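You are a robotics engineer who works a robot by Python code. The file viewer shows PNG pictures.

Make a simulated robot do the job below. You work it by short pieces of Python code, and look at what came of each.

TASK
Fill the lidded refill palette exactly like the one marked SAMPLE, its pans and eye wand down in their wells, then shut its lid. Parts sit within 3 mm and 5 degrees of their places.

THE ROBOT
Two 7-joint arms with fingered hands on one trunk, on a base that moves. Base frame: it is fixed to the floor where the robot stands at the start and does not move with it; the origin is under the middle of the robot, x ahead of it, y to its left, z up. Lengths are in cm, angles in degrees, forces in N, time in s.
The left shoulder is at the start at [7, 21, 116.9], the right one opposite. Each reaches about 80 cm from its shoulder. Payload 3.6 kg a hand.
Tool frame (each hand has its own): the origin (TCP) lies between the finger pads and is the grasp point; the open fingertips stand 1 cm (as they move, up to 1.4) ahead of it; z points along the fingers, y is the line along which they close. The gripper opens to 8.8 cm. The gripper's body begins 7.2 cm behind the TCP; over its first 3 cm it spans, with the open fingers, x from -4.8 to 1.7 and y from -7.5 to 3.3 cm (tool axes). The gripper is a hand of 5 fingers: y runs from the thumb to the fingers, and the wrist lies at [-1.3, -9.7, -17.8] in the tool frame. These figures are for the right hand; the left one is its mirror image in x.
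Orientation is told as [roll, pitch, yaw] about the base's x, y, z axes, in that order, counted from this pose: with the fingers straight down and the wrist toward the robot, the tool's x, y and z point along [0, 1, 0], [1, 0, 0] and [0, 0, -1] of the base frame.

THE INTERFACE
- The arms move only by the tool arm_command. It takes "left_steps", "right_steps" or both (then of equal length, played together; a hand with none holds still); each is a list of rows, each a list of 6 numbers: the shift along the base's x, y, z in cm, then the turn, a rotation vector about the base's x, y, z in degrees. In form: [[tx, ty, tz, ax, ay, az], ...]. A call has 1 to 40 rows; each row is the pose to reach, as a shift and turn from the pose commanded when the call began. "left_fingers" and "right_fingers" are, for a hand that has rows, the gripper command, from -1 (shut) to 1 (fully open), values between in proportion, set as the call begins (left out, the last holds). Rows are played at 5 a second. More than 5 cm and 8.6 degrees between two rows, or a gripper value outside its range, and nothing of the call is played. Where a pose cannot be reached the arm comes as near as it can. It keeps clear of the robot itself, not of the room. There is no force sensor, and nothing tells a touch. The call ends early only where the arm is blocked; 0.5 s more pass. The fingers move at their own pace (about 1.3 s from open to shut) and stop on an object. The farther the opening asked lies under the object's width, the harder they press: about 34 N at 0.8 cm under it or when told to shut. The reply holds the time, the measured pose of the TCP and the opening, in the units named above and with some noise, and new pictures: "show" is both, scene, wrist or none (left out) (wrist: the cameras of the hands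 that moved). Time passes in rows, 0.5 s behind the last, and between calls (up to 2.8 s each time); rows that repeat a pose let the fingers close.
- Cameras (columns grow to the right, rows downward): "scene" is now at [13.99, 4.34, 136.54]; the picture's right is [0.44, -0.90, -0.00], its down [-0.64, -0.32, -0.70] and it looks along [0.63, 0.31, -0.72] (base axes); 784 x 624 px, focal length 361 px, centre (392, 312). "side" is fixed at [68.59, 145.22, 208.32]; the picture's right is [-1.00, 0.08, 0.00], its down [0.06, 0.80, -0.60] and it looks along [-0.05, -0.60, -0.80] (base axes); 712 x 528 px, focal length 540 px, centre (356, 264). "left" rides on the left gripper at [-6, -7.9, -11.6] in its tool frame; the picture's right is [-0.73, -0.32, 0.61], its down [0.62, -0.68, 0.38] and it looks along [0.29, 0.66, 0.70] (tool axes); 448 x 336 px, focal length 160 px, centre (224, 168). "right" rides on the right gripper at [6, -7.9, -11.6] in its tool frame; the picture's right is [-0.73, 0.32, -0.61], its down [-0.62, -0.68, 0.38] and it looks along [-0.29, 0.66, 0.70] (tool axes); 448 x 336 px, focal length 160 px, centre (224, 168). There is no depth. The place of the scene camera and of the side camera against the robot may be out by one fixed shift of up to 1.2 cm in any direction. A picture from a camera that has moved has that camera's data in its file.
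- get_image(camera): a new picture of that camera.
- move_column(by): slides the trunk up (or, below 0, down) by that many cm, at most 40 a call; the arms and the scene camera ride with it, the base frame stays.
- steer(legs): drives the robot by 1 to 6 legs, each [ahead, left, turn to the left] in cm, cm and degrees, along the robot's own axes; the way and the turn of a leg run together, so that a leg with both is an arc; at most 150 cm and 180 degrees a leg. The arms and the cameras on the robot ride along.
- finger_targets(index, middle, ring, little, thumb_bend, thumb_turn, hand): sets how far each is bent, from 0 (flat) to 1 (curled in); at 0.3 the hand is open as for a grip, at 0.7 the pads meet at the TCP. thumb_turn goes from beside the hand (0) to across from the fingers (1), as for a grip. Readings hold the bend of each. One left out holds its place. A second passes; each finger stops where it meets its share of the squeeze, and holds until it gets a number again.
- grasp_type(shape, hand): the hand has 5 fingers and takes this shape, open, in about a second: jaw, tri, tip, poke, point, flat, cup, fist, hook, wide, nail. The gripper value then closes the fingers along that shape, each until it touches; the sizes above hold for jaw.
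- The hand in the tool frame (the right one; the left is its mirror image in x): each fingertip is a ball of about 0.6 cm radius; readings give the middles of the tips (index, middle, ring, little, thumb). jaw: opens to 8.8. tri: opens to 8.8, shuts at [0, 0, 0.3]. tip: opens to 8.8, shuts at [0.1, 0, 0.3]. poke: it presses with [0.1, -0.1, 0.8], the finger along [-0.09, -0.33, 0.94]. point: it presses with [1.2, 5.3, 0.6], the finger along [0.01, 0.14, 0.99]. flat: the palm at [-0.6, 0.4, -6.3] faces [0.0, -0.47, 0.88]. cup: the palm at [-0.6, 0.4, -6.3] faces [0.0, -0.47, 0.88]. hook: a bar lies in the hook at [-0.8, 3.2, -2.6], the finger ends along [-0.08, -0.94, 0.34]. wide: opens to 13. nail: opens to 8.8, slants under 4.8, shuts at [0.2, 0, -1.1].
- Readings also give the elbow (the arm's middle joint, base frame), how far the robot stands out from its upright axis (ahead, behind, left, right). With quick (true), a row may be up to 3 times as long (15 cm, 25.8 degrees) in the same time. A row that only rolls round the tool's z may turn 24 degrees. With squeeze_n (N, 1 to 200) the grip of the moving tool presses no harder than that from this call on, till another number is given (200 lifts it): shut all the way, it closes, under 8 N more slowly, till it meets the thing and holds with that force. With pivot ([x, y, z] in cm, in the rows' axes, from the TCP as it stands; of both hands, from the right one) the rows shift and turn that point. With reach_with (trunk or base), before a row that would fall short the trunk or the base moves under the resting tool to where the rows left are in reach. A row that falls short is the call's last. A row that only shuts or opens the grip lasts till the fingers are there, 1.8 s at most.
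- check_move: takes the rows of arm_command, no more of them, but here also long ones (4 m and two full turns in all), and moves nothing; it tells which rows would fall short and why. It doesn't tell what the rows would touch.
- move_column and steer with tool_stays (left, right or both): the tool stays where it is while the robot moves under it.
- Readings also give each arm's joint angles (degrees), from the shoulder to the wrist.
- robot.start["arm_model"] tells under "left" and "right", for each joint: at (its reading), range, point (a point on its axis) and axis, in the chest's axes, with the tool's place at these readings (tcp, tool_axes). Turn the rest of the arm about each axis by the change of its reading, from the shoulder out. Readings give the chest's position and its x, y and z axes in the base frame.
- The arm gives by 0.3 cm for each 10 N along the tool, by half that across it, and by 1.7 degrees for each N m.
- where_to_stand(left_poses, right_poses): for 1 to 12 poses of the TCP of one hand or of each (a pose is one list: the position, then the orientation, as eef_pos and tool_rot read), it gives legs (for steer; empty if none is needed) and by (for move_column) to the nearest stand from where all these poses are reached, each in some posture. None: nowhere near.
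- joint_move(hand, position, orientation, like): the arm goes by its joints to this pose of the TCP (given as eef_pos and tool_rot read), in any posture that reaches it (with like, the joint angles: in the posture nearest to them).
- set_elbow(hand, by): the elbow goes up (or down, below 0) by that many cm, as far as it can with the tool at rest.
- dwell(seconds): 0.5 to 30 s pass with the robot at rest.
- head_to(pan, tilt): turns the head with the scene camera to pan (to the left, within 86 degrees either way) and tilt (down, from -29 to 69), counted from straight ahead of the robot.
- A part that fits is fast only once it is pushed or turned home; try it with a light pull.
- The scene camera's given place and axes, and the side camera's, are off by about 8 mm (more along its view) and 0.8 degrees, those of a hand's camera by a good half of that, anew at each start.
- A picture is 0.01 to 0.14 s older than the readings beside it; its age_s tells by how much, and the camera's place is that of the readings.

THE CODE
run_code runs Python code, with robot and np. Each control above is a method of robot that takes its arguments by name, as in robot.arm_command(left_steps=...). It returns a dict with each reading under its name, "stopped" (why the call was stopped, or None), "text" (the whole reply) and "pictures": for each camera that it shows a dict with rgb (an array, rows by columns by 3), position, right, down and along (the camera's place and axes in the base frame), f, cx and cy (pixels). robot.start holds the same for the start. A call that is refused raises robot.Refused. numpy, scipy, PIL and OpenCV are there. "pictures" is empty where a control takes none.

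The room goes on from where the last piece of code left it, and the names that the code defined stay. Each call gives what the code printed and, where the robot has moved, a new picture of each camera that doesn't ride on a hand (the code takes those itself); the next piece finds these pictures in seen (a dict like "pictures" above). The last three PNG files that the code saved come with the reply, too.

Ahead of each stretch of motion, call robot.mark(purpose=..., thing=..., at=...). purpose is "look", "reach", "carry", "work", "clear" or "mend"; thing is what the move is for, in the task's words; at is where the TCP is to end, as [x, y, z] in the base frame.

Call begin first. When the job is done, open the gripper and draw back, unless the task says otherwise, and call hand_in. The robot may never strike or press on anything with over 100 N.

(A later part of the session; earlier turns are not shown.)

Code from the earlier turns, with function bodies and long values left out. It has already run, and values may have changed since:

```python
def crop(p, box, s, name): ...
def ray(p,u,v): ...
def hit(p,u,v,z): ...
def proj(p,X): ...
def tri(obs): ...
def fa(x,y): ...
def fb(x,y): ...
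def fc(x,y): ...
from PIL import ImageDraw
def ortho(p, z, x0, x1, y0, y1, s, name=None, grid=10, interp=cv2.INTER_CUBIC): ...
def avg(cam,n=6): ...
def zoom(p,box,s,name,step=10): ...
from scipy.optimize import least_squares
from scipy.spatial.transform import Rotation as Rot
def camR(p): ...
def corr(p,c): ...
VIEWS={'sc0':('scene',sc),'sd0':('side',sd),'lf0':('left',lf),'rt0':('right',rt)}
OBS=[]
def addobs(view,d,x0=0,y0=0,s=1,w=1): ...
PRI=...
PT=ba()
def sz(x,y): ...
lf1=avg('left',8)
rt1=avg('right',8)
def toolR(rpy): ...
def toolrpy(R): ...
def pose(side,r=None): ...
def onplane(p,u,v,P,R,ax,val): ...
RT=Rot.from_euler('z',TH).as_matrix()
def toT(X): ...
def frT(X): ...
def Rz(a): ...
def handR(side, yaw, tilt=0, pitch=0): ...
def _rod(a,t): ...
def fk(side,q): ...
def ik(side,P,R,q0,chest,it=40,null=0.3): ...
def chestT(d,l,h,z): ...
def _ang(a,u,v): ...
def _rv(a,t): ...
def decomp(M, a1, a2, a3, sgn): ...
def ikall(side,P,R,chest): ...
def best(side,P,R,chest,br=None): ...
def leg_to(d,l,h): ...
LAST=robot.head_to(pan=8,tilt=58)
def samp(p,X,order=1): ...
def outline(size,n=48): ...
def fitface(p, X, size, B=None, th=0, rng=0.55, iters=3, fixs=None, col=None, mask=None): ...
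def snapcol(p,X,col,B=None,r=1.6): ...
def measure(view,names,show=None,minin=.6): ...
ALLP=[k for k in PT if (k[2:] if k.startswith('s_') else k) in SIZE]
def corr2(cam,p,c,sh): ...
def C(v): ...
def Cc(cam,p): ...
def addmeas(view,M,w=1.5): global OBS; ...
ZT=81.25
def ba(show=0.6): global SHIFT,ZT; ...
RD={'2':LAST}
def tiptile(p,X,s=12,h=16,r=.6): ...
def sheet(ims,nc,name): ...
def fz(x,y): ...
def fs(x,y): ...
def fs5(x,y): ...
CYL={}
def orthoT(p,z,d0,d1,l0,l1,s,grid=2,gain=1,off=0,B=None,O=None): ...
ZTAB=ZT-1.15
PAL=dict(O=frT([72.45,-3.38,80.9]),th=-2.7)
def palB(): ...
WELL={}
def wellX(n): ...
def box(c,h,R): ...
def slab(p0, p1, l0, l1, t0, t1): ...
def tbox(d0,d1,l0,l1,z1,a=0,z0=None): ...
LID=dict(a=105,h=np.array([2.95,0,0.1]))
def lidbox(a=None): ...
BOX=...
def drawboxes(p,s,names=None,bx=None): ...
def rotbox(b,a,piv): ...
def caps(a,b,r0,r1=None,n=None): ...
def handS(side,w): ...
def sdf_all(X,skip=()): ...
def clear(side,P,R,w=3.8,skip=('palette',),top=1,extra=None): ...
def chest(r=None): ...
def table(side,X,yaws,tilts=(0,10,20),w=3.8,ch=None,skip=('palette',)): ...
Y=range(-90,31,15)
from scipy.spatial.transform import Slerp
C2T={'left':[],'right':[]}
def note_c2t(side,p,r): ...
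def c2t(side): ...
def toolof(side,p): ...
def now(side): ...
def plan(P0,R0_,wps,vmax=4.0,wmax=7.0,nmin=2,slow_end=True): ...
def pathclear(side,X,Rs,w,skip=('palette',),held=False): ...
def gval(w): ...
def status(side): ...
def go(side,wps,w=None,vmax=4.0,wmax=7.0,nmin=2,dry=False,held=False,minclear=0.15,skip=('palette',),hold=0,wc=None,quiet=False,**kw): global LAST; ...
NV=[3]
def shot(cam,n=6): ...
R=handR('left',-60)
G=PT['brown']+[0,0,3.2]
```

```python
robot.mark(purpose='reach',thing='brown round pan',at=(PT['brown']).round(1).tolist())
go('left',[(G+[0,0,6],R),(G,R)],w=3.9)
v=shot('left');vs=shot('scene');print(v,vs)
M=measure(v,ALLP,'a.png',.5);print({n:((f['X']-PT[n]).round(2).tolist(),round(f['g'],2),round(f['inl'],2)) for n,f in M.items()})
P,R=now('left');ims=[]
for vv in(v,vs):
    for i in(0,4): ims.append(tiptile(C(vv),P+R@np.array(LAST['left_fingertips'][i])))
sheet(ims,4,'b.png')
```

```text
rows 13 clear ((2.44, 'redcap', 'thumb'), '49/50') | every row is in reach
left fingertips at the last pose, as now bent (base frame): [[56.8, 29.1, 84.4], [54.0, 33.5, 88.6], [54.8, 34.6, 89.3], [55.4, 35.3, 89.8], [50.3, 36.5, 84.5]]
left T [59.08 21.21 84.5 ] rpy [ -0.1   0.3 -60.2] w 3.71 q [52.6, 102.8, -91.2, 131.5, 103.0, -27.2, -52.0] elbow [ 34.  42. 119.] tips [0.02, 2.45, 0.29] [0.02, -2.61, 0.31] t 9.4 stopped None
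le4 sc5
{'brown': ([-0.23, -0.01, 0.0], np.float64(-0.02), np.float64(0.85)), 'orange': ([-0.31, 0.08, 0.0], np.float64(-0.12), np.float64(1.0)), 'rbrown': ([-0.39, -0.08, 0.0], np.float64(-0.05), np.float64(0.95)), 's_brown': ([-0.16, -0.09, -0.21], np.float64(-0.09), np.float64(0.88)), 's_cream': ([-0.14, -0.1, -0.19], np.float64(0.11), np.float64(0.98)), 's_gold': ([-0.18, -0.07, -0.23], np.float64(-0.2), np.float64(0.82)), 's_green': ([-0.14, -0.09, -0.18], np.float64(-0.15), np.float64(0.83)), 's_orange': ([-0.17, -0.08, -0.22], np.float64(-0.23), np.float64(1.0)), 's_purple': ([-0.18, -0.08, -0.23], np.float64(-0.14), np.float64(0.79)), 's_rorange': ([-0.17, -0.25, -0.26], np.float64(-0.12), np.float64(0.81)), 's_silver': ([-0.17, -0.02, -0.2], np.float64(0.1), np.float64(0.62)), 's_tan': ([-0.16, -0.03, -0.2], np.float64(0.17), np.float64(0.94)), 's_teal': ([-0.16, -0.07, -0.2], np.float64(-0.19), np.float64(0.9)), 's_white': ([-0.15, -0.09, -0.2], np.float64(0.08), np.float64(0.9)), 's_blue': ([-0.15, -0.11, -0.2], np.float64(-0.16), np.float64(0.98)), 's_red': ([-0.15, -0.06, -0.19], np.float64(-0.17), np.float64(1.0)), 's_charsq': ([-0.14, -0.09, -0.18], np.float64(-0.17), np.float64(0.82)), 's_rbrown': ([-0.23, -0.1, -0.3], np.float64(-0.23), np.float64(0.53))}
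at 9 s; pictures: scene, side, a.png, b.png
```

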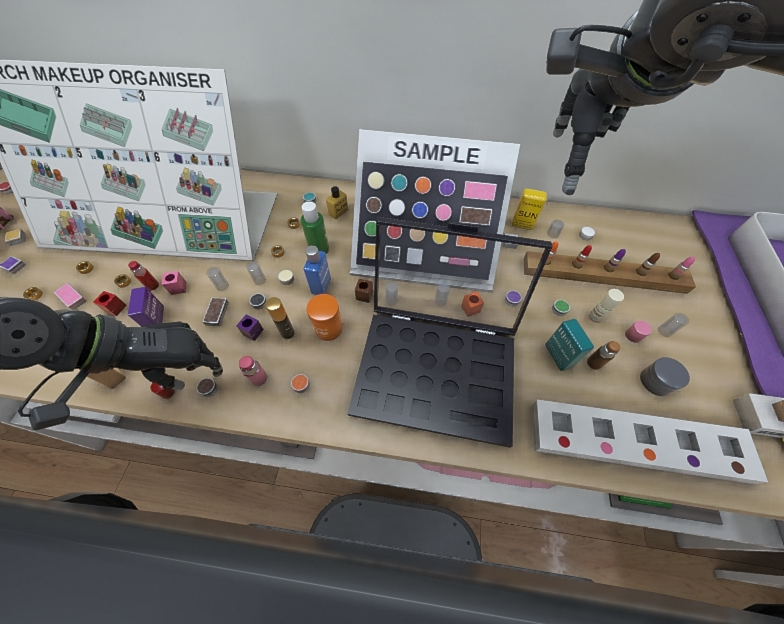

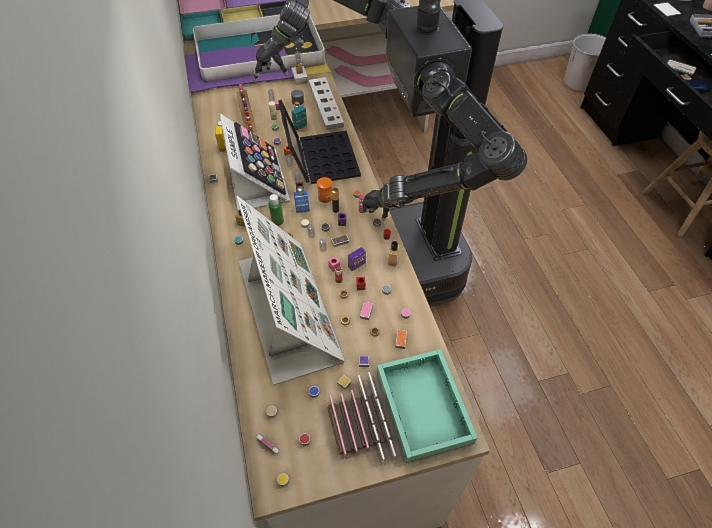

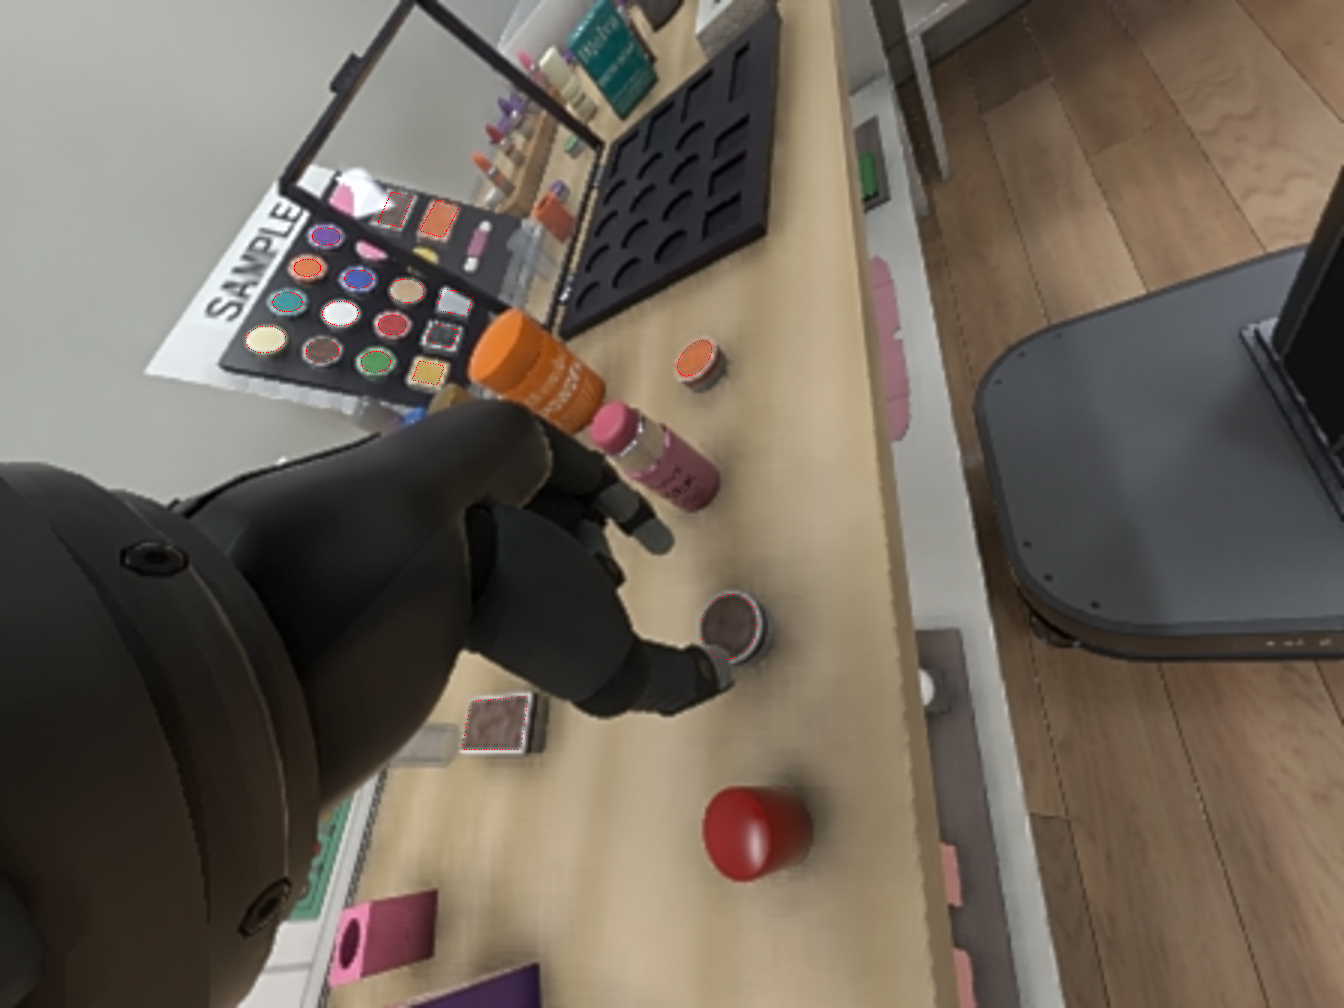

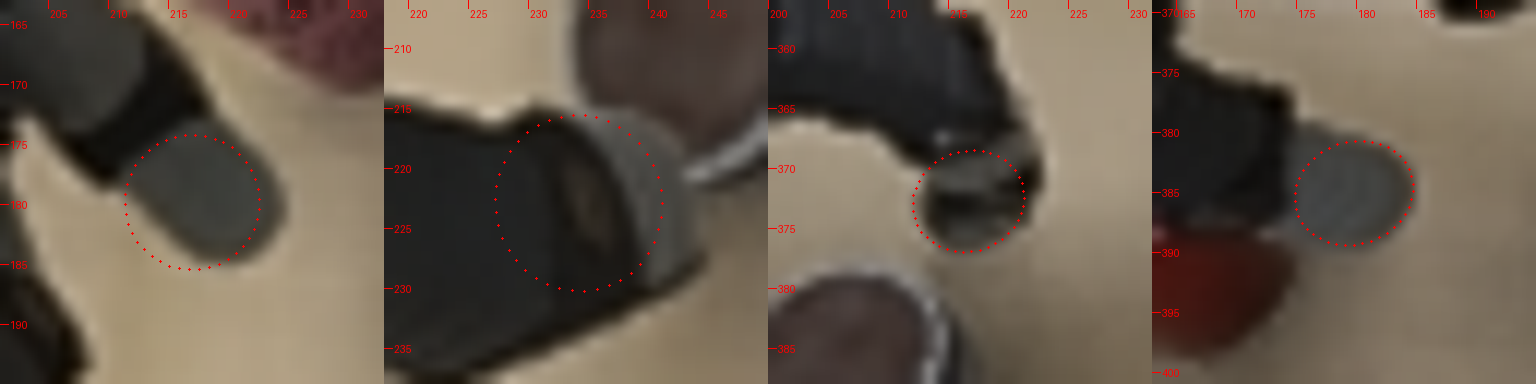

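```python
addmeas(v,{k:f for k,f in M.items() if f['inl']>.75})
ba()
for vv in ('sc0','lf0','rt0','sd0','sc2','lf2','rt2',v): addmeas(vv,measure(vv,ALLP,None,.8))
OBS=[o for o in OBS if not(o[1] in('pBL','pBR','pFL','pFR') or (o[0],o[1]) in[('sc2','s_tan'),('sc2','s_yellow'),('lf2','s_tan')])]
ba()
P,R=now('left');ims=[]
for vv in(v,vs):
    for i in(0,4): ims.append(tiptile(C(vv),P+R@np.array(LAST['left_fingertips'][i])))
P2,R2=toolof('left',VIEWS['lf2'][1])
for vv in('lf2','sc2'):
    for i in(0,4): ims.append(tiptile(C(vv),P2+R2@np.array(RD['2']['left_fingertips'][i])))
sheet(ims,4,'b.png')
def dots(im,p,X,bx,s,c=(255,0,0),r=0.8):
    D=ImageDraw.Draw(im)
    for x,y in (proj(p,X)-bx[:2])*s: D.ellipse([x-r,y-r,x+r,y+r],fill=c)
def tile(p,X,h=22,s=12):
    u,v_=proj(p,X);bx=(int(u)-h,int(v_)-h,int(u)+h,int(v_)+h);return zoom(p,bx,s,None,0),bx
ims=[]
for n,sz_ in(('brown',1.3),('orange',1.3),('rbrown',(1.3,2.5))):
    im,bx=tile(C(v),PT[n]-[0,0,.4],21);Q=outline(sz_)[0]@(RT@Rz(-85))[:,:2].T
    dots(im,C(v),PT[n]+Q,bx,12);dots(im,C(v),PT[n]+Q-[0,0,1.1],bx,12,(0,255,0));ims.append(im)
sheet(ims,3,'a.png');print(toT(PT['brown']))
```

```text
scene [-0.07  0.54  2.02  0.01  0.39  0.06] [0.52 0.33 0.27 0.09 0.04 0.05]
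side [-0.07  0.23  0.49  0.55 -0.09 -0.34] [0.4  0.36 0.34 0.12 0.14 0.09]
left [ 0.3   0.17 -0.53 -0.22 -0.08 -0.17] [0.18 0.12 0.2  0.05 0.06 0.06]
right [ 0.04  0.12 -0.12 -0.29 -0.    0.3 ] [0.19 0.13 0.21 0.06 0.1  0.08]
shift [-0.69  0.3   0.51] pan top 81.28 0.29
sc0 39 med 0.13 [('pBL', 0.7), ('pBR', 0.7), ('green', 0.9)]
sd0 40 med 0.26 [('s_purple', 0.7), ('s_silver', 0.9), ('pBR', 1.0)]
lf0 32 med 0.33 [('s_purple', 0.7), ('pFL', 1.1), ('pBR', 1.3), ('teal', 0.7), ('grey', 0.8)]
rt0 22 med 0.31 [('s_teal', 0.6), ('s_rorange', 0.6), ('pFR', 1.0), ('pBR', 1.0), ('purple', 0.8), ('silver', 0.6), ('lTR', 1.1)]
sc2 31 med 0.13 [('s_rpink', 0.7), ('s_tan', 1.4), ('s_yellow', 1.1)]
lf2 22 med 0.09 [('brown', 0.7), ('gold', 0.6), ('rpink', 0.7), ('s_tan', 1.0), ('sqpurple', 0.8)]
rt2 19 med 0.06 [('silver', 0.8), ('teal', 0.9)]
le4 16 med 0.17 []
scene [-0.07  0.44  1.91  0.02  0.37  0.05] [0.5  0.33 0.27 0.1  0.04 0.06]
side [-0.1   0.06  0.27  0.48 -0.07 -0.32] [0.46 0.39 0.35 0.13 0.17 0.1 ]
left [ 0.31  0.15 -0.55 -0.23 -0.1  -0.18] [0.17 0.12 0.2  0.05 0.05 0.06]
right [ 0.04  0.13 -0.08 -0.24  0.01  0.3 ] [0.19 0.13 0.2  0.06 0.1  0.09]
shift [-0.72  0.23  0.39] pan top 81.27 0.28
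sc0 35 med 0.11 [('green', 0.7)]
sd0 36 med 0.28 [('s_silver', 0.8)]
lf0 28 med 0.33 [('s_purple', 0.7), ('teal', 0.7), ('grey', 0.9)]
rt0 18 med 0.21 [('s_teal', 0.7), ('s_rorange', 0.7), ('purple', 0.8), ('lTR', 1.1)]
sc2 29 med 0.1 [('green', 0.7), ('s_rpink', 0.7)]
lf2 21 med 0.06 [('brown', 0.7), ('sqpurple', 0.7), ('rpink', 0.7)]
rt2 19 med 0.06 [('teal', 0.7)]
le4 16 med 0.15 []
[58.83976708 21.81539591 81.27364398]
at 9 s; pictures: b.png, a.png
```

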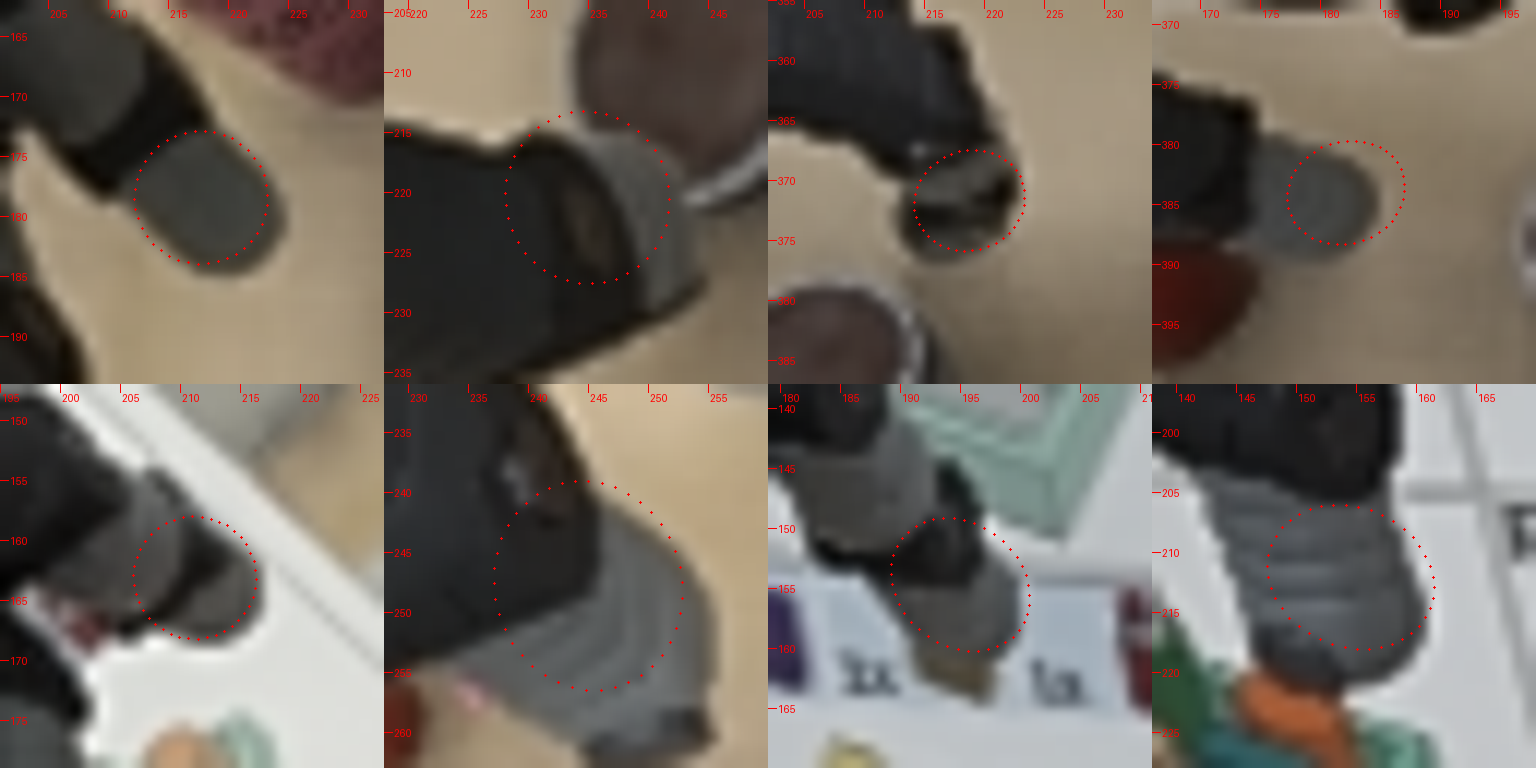

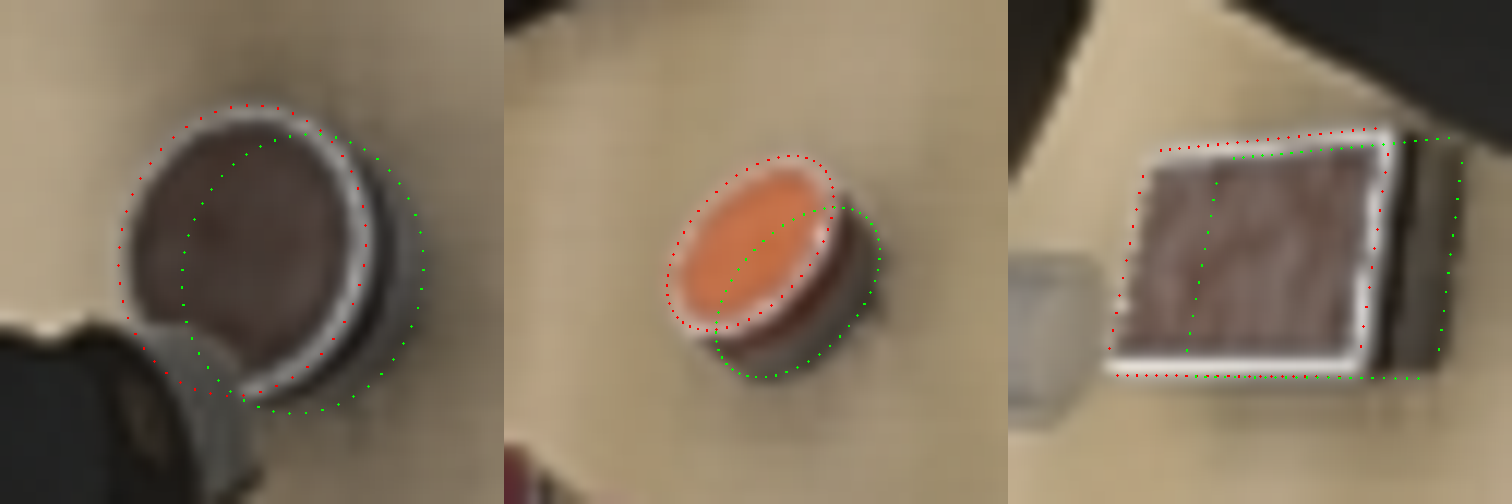

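```python
def tipX(side,view,i,rd=None,hv=None):
    P,R=toolof(side,VIEWS[hv or view][1]);return P+R@np.array((rd or RD[view])[side+'_fingertips'][i])
r2=RD['2']
FIX=[('le4',tipX('left','le4',0),220.0,180.3,.5),('le4',tipX('left','le4',4),236.6,223.0,.3),('lf2',tipX('left','lf2',0,r2),212.4,163.9,.4),('lf2',tipX('left','lf2',4,r2),247,252,.15),
('sc5',tipX('left','le4',4),180.2,385.0,.5),('sc5',tipX('left','le4',0),216.3,372.8,.3),('sc2',tipX('left','lf2',4,r2),153.3,214.8,.25),('sc2',tipX('right','rt2',0,r2),557.5,132.3,.3),('sc2',tipX('right','rt2',4,r2),569,188.8,.25),
('rt2',tipX('right','rt2',0,r2),231.5,162.6,.4),('rt2',tipX('right','rt2',4,r2),193,256,.15)]
addmeas('sc5',measure('sc5',ALLP,None,.8),1)
PRI['left']=PRI['right']=[.35,.35,.45,.35,.35,.35]
ba();print(toT(PT['brown']),c2t('left')[0],c2t('right')[0])
```

```text
scene [-0.01  0.19  1.71 -0.01  0.33 -0.01] [0.47 0.28 0.25 0.1  0.04 0.05]
side [-0.04  0.07  0.02  0.53 -0.12 -0.38] [0.45 0.37 0.28 0.13 0.16 0.1 ]
left [ 0.15  0.01 -0.67 -0.24 -0.02 -0.25] [0.04 0.04 0.07 0.04 0.05 0.05]
right [ 0.29  0.04 -0.11 -0.22 -0.    0.26] [0.07 0.06 0.1  0.06 0.09 0.08]
shift [-0.72  0.12  0.34] pan top 81.43 0.08
sc0 35 med 0.12 [('green', 1.1), ('mTR', 0.6)]
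sd0 36 med 0.29 [('s_silver', 0.8)]
lf0 28 med 0.33 [('s_purple', 0.7), ('teal', 0.7), ('grey', 0.9)]
rt0 18 med 0.24 [('s_teal', 0.7), ('s_rorange', 0.7), ('purple', 0.8), ('lTR', 1.2)]
sc2 29 med 0.1 [('s_rpink', 0.6)]
lf2 21 med 0.08 [('brown', 0.9), ('rpink', 0.6)]
rt2 19 med 0.07 [('teal', 0.8)]
le4 16 med 0.19 [('s_rorange', 0.7)]
sc5 24 med 0.09 [('s_rpink', 0.7)]
fix [('le4', [-0.9, -0.6]), ('le4', [-0.2, -1.5]), ('lf2', [0.1, 0.5]), ('lf2', [-0.5, -3.3]), ('sc5', [1.8, -0.3]), ('sc5', [2.2, -0.3]), ('sc2', [1.2, -0.8]), ('sc2', [0.4, 1.1]), ('sc2', [-0.7, -1.0]), ('rt2', [-0.2, 0.4]), ('rt2', [0.8, -5.0])]
[58.89681723 21.72910243 81.43044795] [ -5.98377202  -7.82773883 -11.72145575] [  5.86956496  -7.84503395 -11.63144416]
at 9 s; pictures: none, as the robot has not moved
```

```python
def grip(side,g,sq=None,rows=1):
    global LAST
    kw={} if sq is None else dict(squeeze_n=sq)
    LAST=robot.arm_command(**{side+'_steps':[[0]*6]*rows,side+'_fingers':g},**kw);status(side)
R=handR('left',-60);G=PT['brown'].copy();G[2]=81.38
go('left',[(G+[0,0,1.6],R),(G,R)],vmax=1.5)
v=shot('left');im1,_=tile(C(v),G,45,7)
grip('left',-1,6)
v=shot('left');im2,bx=tile(C(v),G,45,7)
f=fitface(C(v),PT['brown'],1.17,fixs=-.03);print(f['X']-PT['brown'],f['inl']);dots(im2,C(v),f['pts'],bx,7)
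P,R_=now('left');print('in hand',R_.T@(f['X']-P))
sheet([im1,im2],2,'a.png')
```

```text
rows 5 clear ((1.75, 'redcap', 'thumb'), '40/50') | every row is in reach
left fingertips at the last pose, as now bent (base frame): [[55.0, 31.4, 81.1], [53.6, 34.1, 85.3], [54.4, 35.1, 86.0], [55.1, 35.7, 86.6], [51.6, 35.2, 81.1]]
left T [59.01 22.04 81.45] rpy [  0.1  -0.5 -60. ] w 3.71 q [50.9, 99.9, -95.4, 127.3, 106.5, -22.2, -59.5] elbow [ 35.  42. 118.] tips [0.02, 2.45, 0.29] [0.02, -2.61, 0.31] t 10.9 stopped None
left T [59.   22.05 81.42] rpy [  0.1  -0.5 -60. ] w 2.06 q [50.8, 99.9, -95.4, 127.2, 106.5, -22.2, -59.6] elbow [ 35.  42. 118.] tips [-0.03, 1.69, 0.32] [-0.01, -1.69, 0.17] t 12.5 stopped None
[0.08810698 0.55043197 0.        ] 0.5
in hand [ 0.18157387 -0.12365879 -0.01337718]
at 12 s; pictures: scene, side, a.png
```

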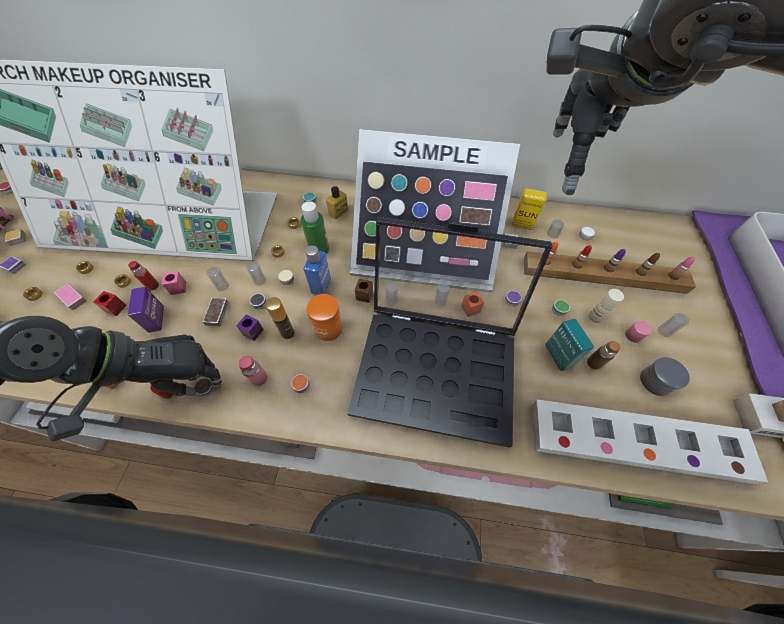

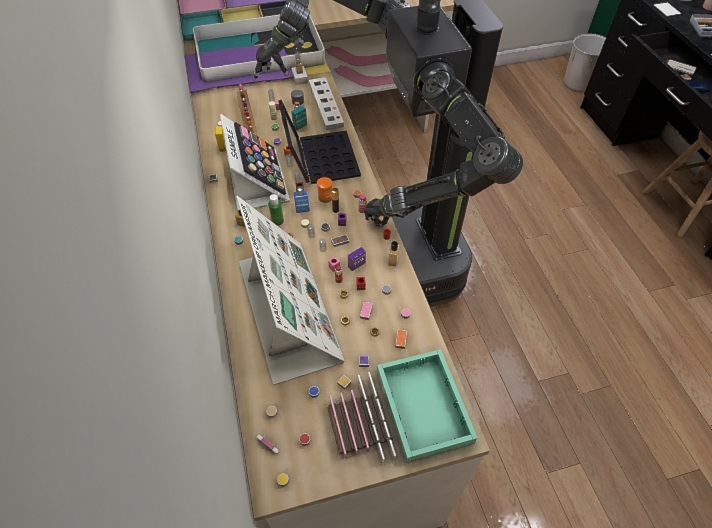

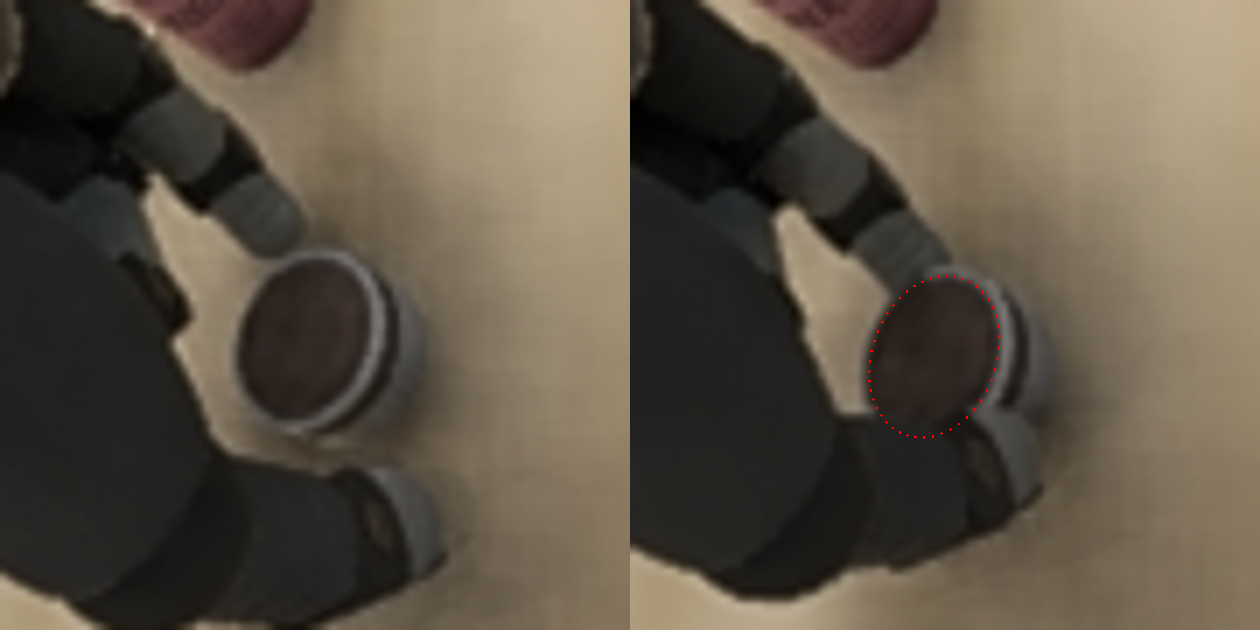

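```python
print(list(VIEWS))
M=measure('le6',ALLP,None,.7);print({n:((f['X']-PT[n]).round(2).tolist(),round(f['inl'],2)) for n,f in M.items() if not n.startswith('s_')})
addmeas('le6',M);ba()
P,R_=toolof('left',VIEWS['le6'][1]);print('before, in hand',R_.T@(PT['brown']-P))
vs=shot('scene');P,R_=now('left')
f=fitface(C('le7'),P+R_@[.18,-.12,0],1.17,fixs=-.03);X=f['X'];print(R_.T@(X-P))
im,bx=tile(C('le7'),X,30,12);Q=outline(1.3)[0]@RT[:,:2].T
dots(im,C('le7'),X+Q,bx,12);dots(im,C('le7'),X+Q-[0,0,1.1],bx,12,(0,255,0))
im2,bx=tile(C(vs),X,22,16);dots(im2,C(vs),X+Q,bx,16)
for i in(0,4): dots(im2,C(vs),(P+R_@np.array(LAST['left_fingertips'][i]))[None],bx,16,(0,255,255),3);dots(im,C('le7'),(P+R_@np.array(LAST['left_fingertips'][i]))[None],tile(C('le7'),X,30,12)[1],12,(0,255,255),3)
sheet([im,im2],2,'a.png')
```

```text
['sc0', 'sd0', 'lf0', 'rt0', 'sc2', 'lf2', 'rt2', 'sd2', 'le4', 'sc5', 'le6', 'le7']
{'brown': ([0.23, 0.29, 0.0], np.float64(1.0)), 'orange': ([0.26, 0.27, 0.0], np.float64(0.92))}
scene [ 0.    0.43  1.72  0.02  0.34 -0.04] [0.48 0.29 0.25 0.1  0.04 0.05]
side [-0.14  0.06  0.32  0.53 -0.14 -0.42] [0.45 0.38 0.29 0.13 0.16 0.1 ]
left [ 0.21 -0.13 -0.46 -0.29 -0.03 -0.26] [0.06 0.05 0.08 0.05 0.06 0.06]
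right [ 0.28 -0.01  0.09 -0.16  0.01  0.24] [0.07 0.07 0.1  0.06 0.1  0.08]
shift [-0.36  0.22  0.32] pan top 81.35 0.09
sc0 35 med 0.14 [('green', 1.1)]
sd0 36 med 0.28 [('s_silver', 0.8)]
lf0 28 med 0.27 [('s_purple', 0.6), ('teal', 0.8), ('grey', 0.9)]
rt0 18 med 0.2 [('s_teal', 0.7), ('s_rorange', 0.7), ('purple', 0.8), ('lTR', 1.1)]
sc2 29 med 0.1 []
lf2 21 med 0.07 [('brown', 0.8), ('sqpurple', 0.6), ('rpink', 0.7)]
rt2 19 med 0.08 [('teal', 0.8)]
le4 16 med 1.06 [('s_gold', 1.0), ('s_purple', 1.1), ('brown', 1.7), ('orange', 1.3), ('rbrown', 1.0), ('s_brown', 1.2), ('s_cream', 1.1), ('s_green', 1.0), ('s_orange', 1.1), ('s_rorange', 1.4), ('s_tan', 0.9), ('s_teal', 1.0), ('s_white', 1.0), ('s_blue', 1.1), ('s_red', 0.9), ('s_charsq', 0.9)]
sc5 24 med 0.08 []
le6 13 med 1.34 [('brown', 1.6), ('orange', 1.4), ('s_brown', 1.3), ('s_cream', 1.3), ('s_green', 1.3), ('s_orange', 1.4), ('s_rorange', 1.0), ('s_silver', 1.2), ('s_teal', 1.4), ('s_white', 1.3), ('s_blue', 1.3), ('s_red', 1.2), ('s_charsq', 1.1)]
fix [('le4', [-1.6, 0.6]), ('le4', [-0.7, 0.7]), ('lf2', [-0.5, 1.5]), ('lf2', [-0.9, -0.4]), ('sc5', [0.5, 0.6]), ('sc5', [1.1, 0.4]), ('sc2', [-0.5, -0.7]), ('sc2', [0.9, 1.0]), ('sc2', [-0.0, -0.8]), ('rt2', [0.0, 0.9]), ('rt2', [0.4, -2.7])]
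before, in hand [-0.12637154  0.35017485  0.10638624]
[0.07545065 0.00169388 0.00083286]
at 12 s; pictures: a.png
```

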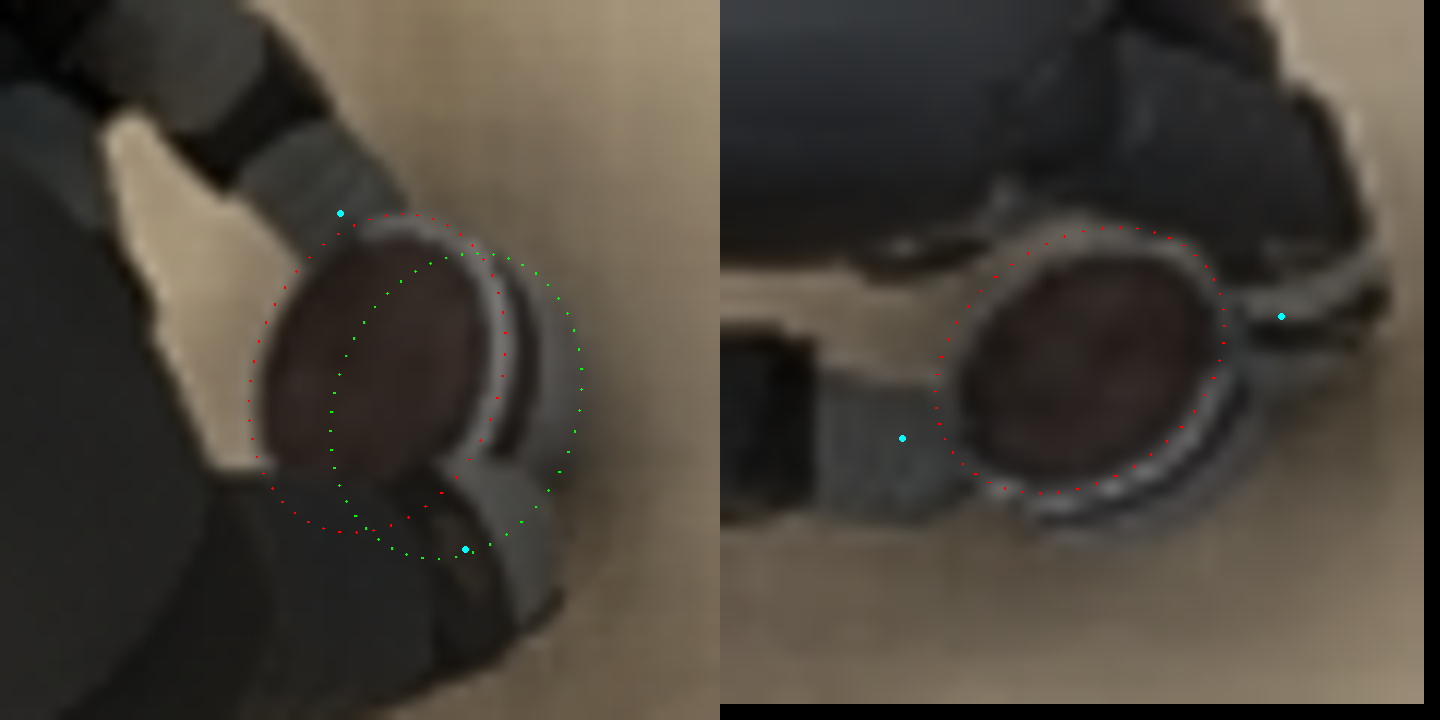

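```python
for i in range(4):
    r=robot.get_image(camera='left');p=r['pictures']['left'];P,R_=toolof('left',p)
    print(r['taken'],p['age_s'],toT(P).round(3),toolrpy(RT.T@R_).round(2),np.abs(p['rgb'].astype(float)-VIEWS['le7'][1]['rgb']).mean())
for v in('le4','le6','le7'):
    p=VIEWS[v][1];P,R_=toolof('left',p);print(v,p['age_s'],p['spread'],toT(P).round(2),toolrpy(RT.T@R_).round(2))
    r=RD[v];Pq,Tq,_,_=fk('left',r['left_joint angles']);cp,cR=chest(r);print('   fk',toT(cR@Pq+cp).round(2),toolrpy(RT.T@cR@Tq).round(2),'eef',toT(r['left_eef_pos']).round(2),r['left_tool_rot'],r['chest position'],r['chest axes'][2])
def pnp(view,M,cam=None):
    p=C(view);X=np.array([PT[n] for n in M]);U=np.array([proj(p,f['X']) for f in M.values()])
    s=least_squares(lambda c:np.r_[(proj(corr(p,c),X)-U).ravel(),c*.02],np.zeros(6),loss='soft_l1',f_scale=.3);return s.x,np.sqrt(np.mean(s.fun[:-6]**2))
VIEWS['t']=('left',avg('left'))
for v in('le4','le6','le7','t'):
    M=measure(v,[k for k in ALLP if k!='brown' or v in('le4','le6')],None,.8);c,e=pnp(v,M);print(v,len(M),c.round(2),round(e,2), {n:proj(C(v),M[n]['X']).round(1).tolist() for n in('orange','s_cream') if n in M})
```

```text
0.027 [58.997 22.053 81.418] [  0.09  -0.47 -59.98] 2.7643052012471654
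 0.027 [58.997 22.053 81.418] [  0.09  -0.47 -59.98] 0.8199581916099773
 0.027 [58.997 22.053 81.418] [  0.09  -0.47 -59.98] 0.6833634495464853
 0.027 [58.997 22.053 81.418] [  0.09  -0.47 -59.98] 7.652004942602041
le4 0.041 [0.00000000e+00 7.10542736e-15 1.42108547e-14] [59.05 21.19 84.5 ] [ -0.1    0.29 -60.25]
   fk [58.93 21.2  84.67] [ 3.000e-02  3.000e-01 -6.012e+01] eef [59.22 21.26 84.68] [-0.1, 0.3, -48.8] [32.15, -3.77, 116.88] [0.0016, 0.0011, 1.0]
le6 0.034 [0.00000000e+00 0.00000000e+00 1.42108547e-14] [59.01 22.04 81.45] [  0.1   -0.48 -59.99]
   fk [58.7  21.77 81.61] [  0.34  -0.54 -60.2 ] eef [58.91 21.97 81.45] [0.2, -0.5, -48.8] [32.15, -3.77, 116.88] [0.0016, 0.0011, 1.0]
le7 0.027 [0. 0. 0.] [59.   22.05 81.42] [  0.09  -0.47 -59.98]
   fk [58.66 21.85 81.53] [  0.34  -0.42 -60.21] eef [58.9  21.98 81.42] [0.1, -0.4, -48.8] [32.15, -3.77, 116.87] [0.0017, 0.0012, 1.0]
le4 15 [-0.14  0.16  0.04  0.12 -0.05 -0.13] 0.15 {'orange': [231.4, 119.4], 's_cream': [88.6, 113.1]}
le6 11 [ 0.09 -0.05  0.    0.24  0.07  0.1 ] 0.05 {'orange': [218.5, 104.8], 's_cream': [75.5, 104.2]}
le7 9 [ 0.16 -0.1   0.12  0.23 -0.05  0.04] 0.06 {'orange': [218.1, 104.5], 's_cream': [75.1, 103.8]}
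t 9 [ 0.16 -0.1   0.11  0.21 -0.05  0.05] 0.06 {'orange': [218.1, 104.5], 's_cream': [75.2, 103.9]}
at 12 s; pictures: none, as the robot has not moved
```

```python
_C2T={s:c2t(s) for s in C2T}
def c2t(side): return _C2T[side]
def now(side):
    P,R=toolof(side,robot.get_image(camera=side)['pictures'][side]);return (P+np.array(LAST[side+'_eef_pos']))/2,R
def show_short(t): return t.split('\n')[0]
OBS=[o for o in OBS if o[0]!='le6'];
robot.mark(purpose='carry',thing='brown round pan',at=(wellX('brown')+[0,0,.7]).round(1).tolist())
P,R=now('left');R2=handR('left',-48);W=wellX('brown')
go('left',[(P+[0,0,7.8],R),(frT([65.5,3,89.3]),handR('left',-51)),(W+[0,0,6],R2),(W+[0,0,2.2],R2)],held=True,vmax=3.5)
v=shot('left',10);vs=shot('scene',10);print(v,vs)
zoom(VIEWS[v][1],(100,40,400,300),4.5,'a.png',0)
sheet([tile(C(vs),W,60,8)[0]],1,'b.png')
```

```text
rows 14 clear ((1.53, 'pinkbottle', 'held'), '19/50') | every row is in reach
left fingertips at the last pose, as now bent (base frame): [[69.1, 9.4, 82.8], [67.9, 11.1, 87.6], [68.5, 12.4, 88.2], [68.9, 13.2, 88.7], [66.3, 11.4, 82.9]]
left T [68.47 -3.25 83.08] rpy [  0.1   0.3 -48.1] w 1.98 q [52.5, 50.3, -83.9, 130.3, 35.3, -57.2, 37.7] elbow [ 55.  33. 104.] tips [0.02, 1.59, 0.38] [0.01, -1.66, 0.31] t 16.2 stopped None
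le9 sc10
at 16 s; pictures: scene, side, a.png, b.png
```

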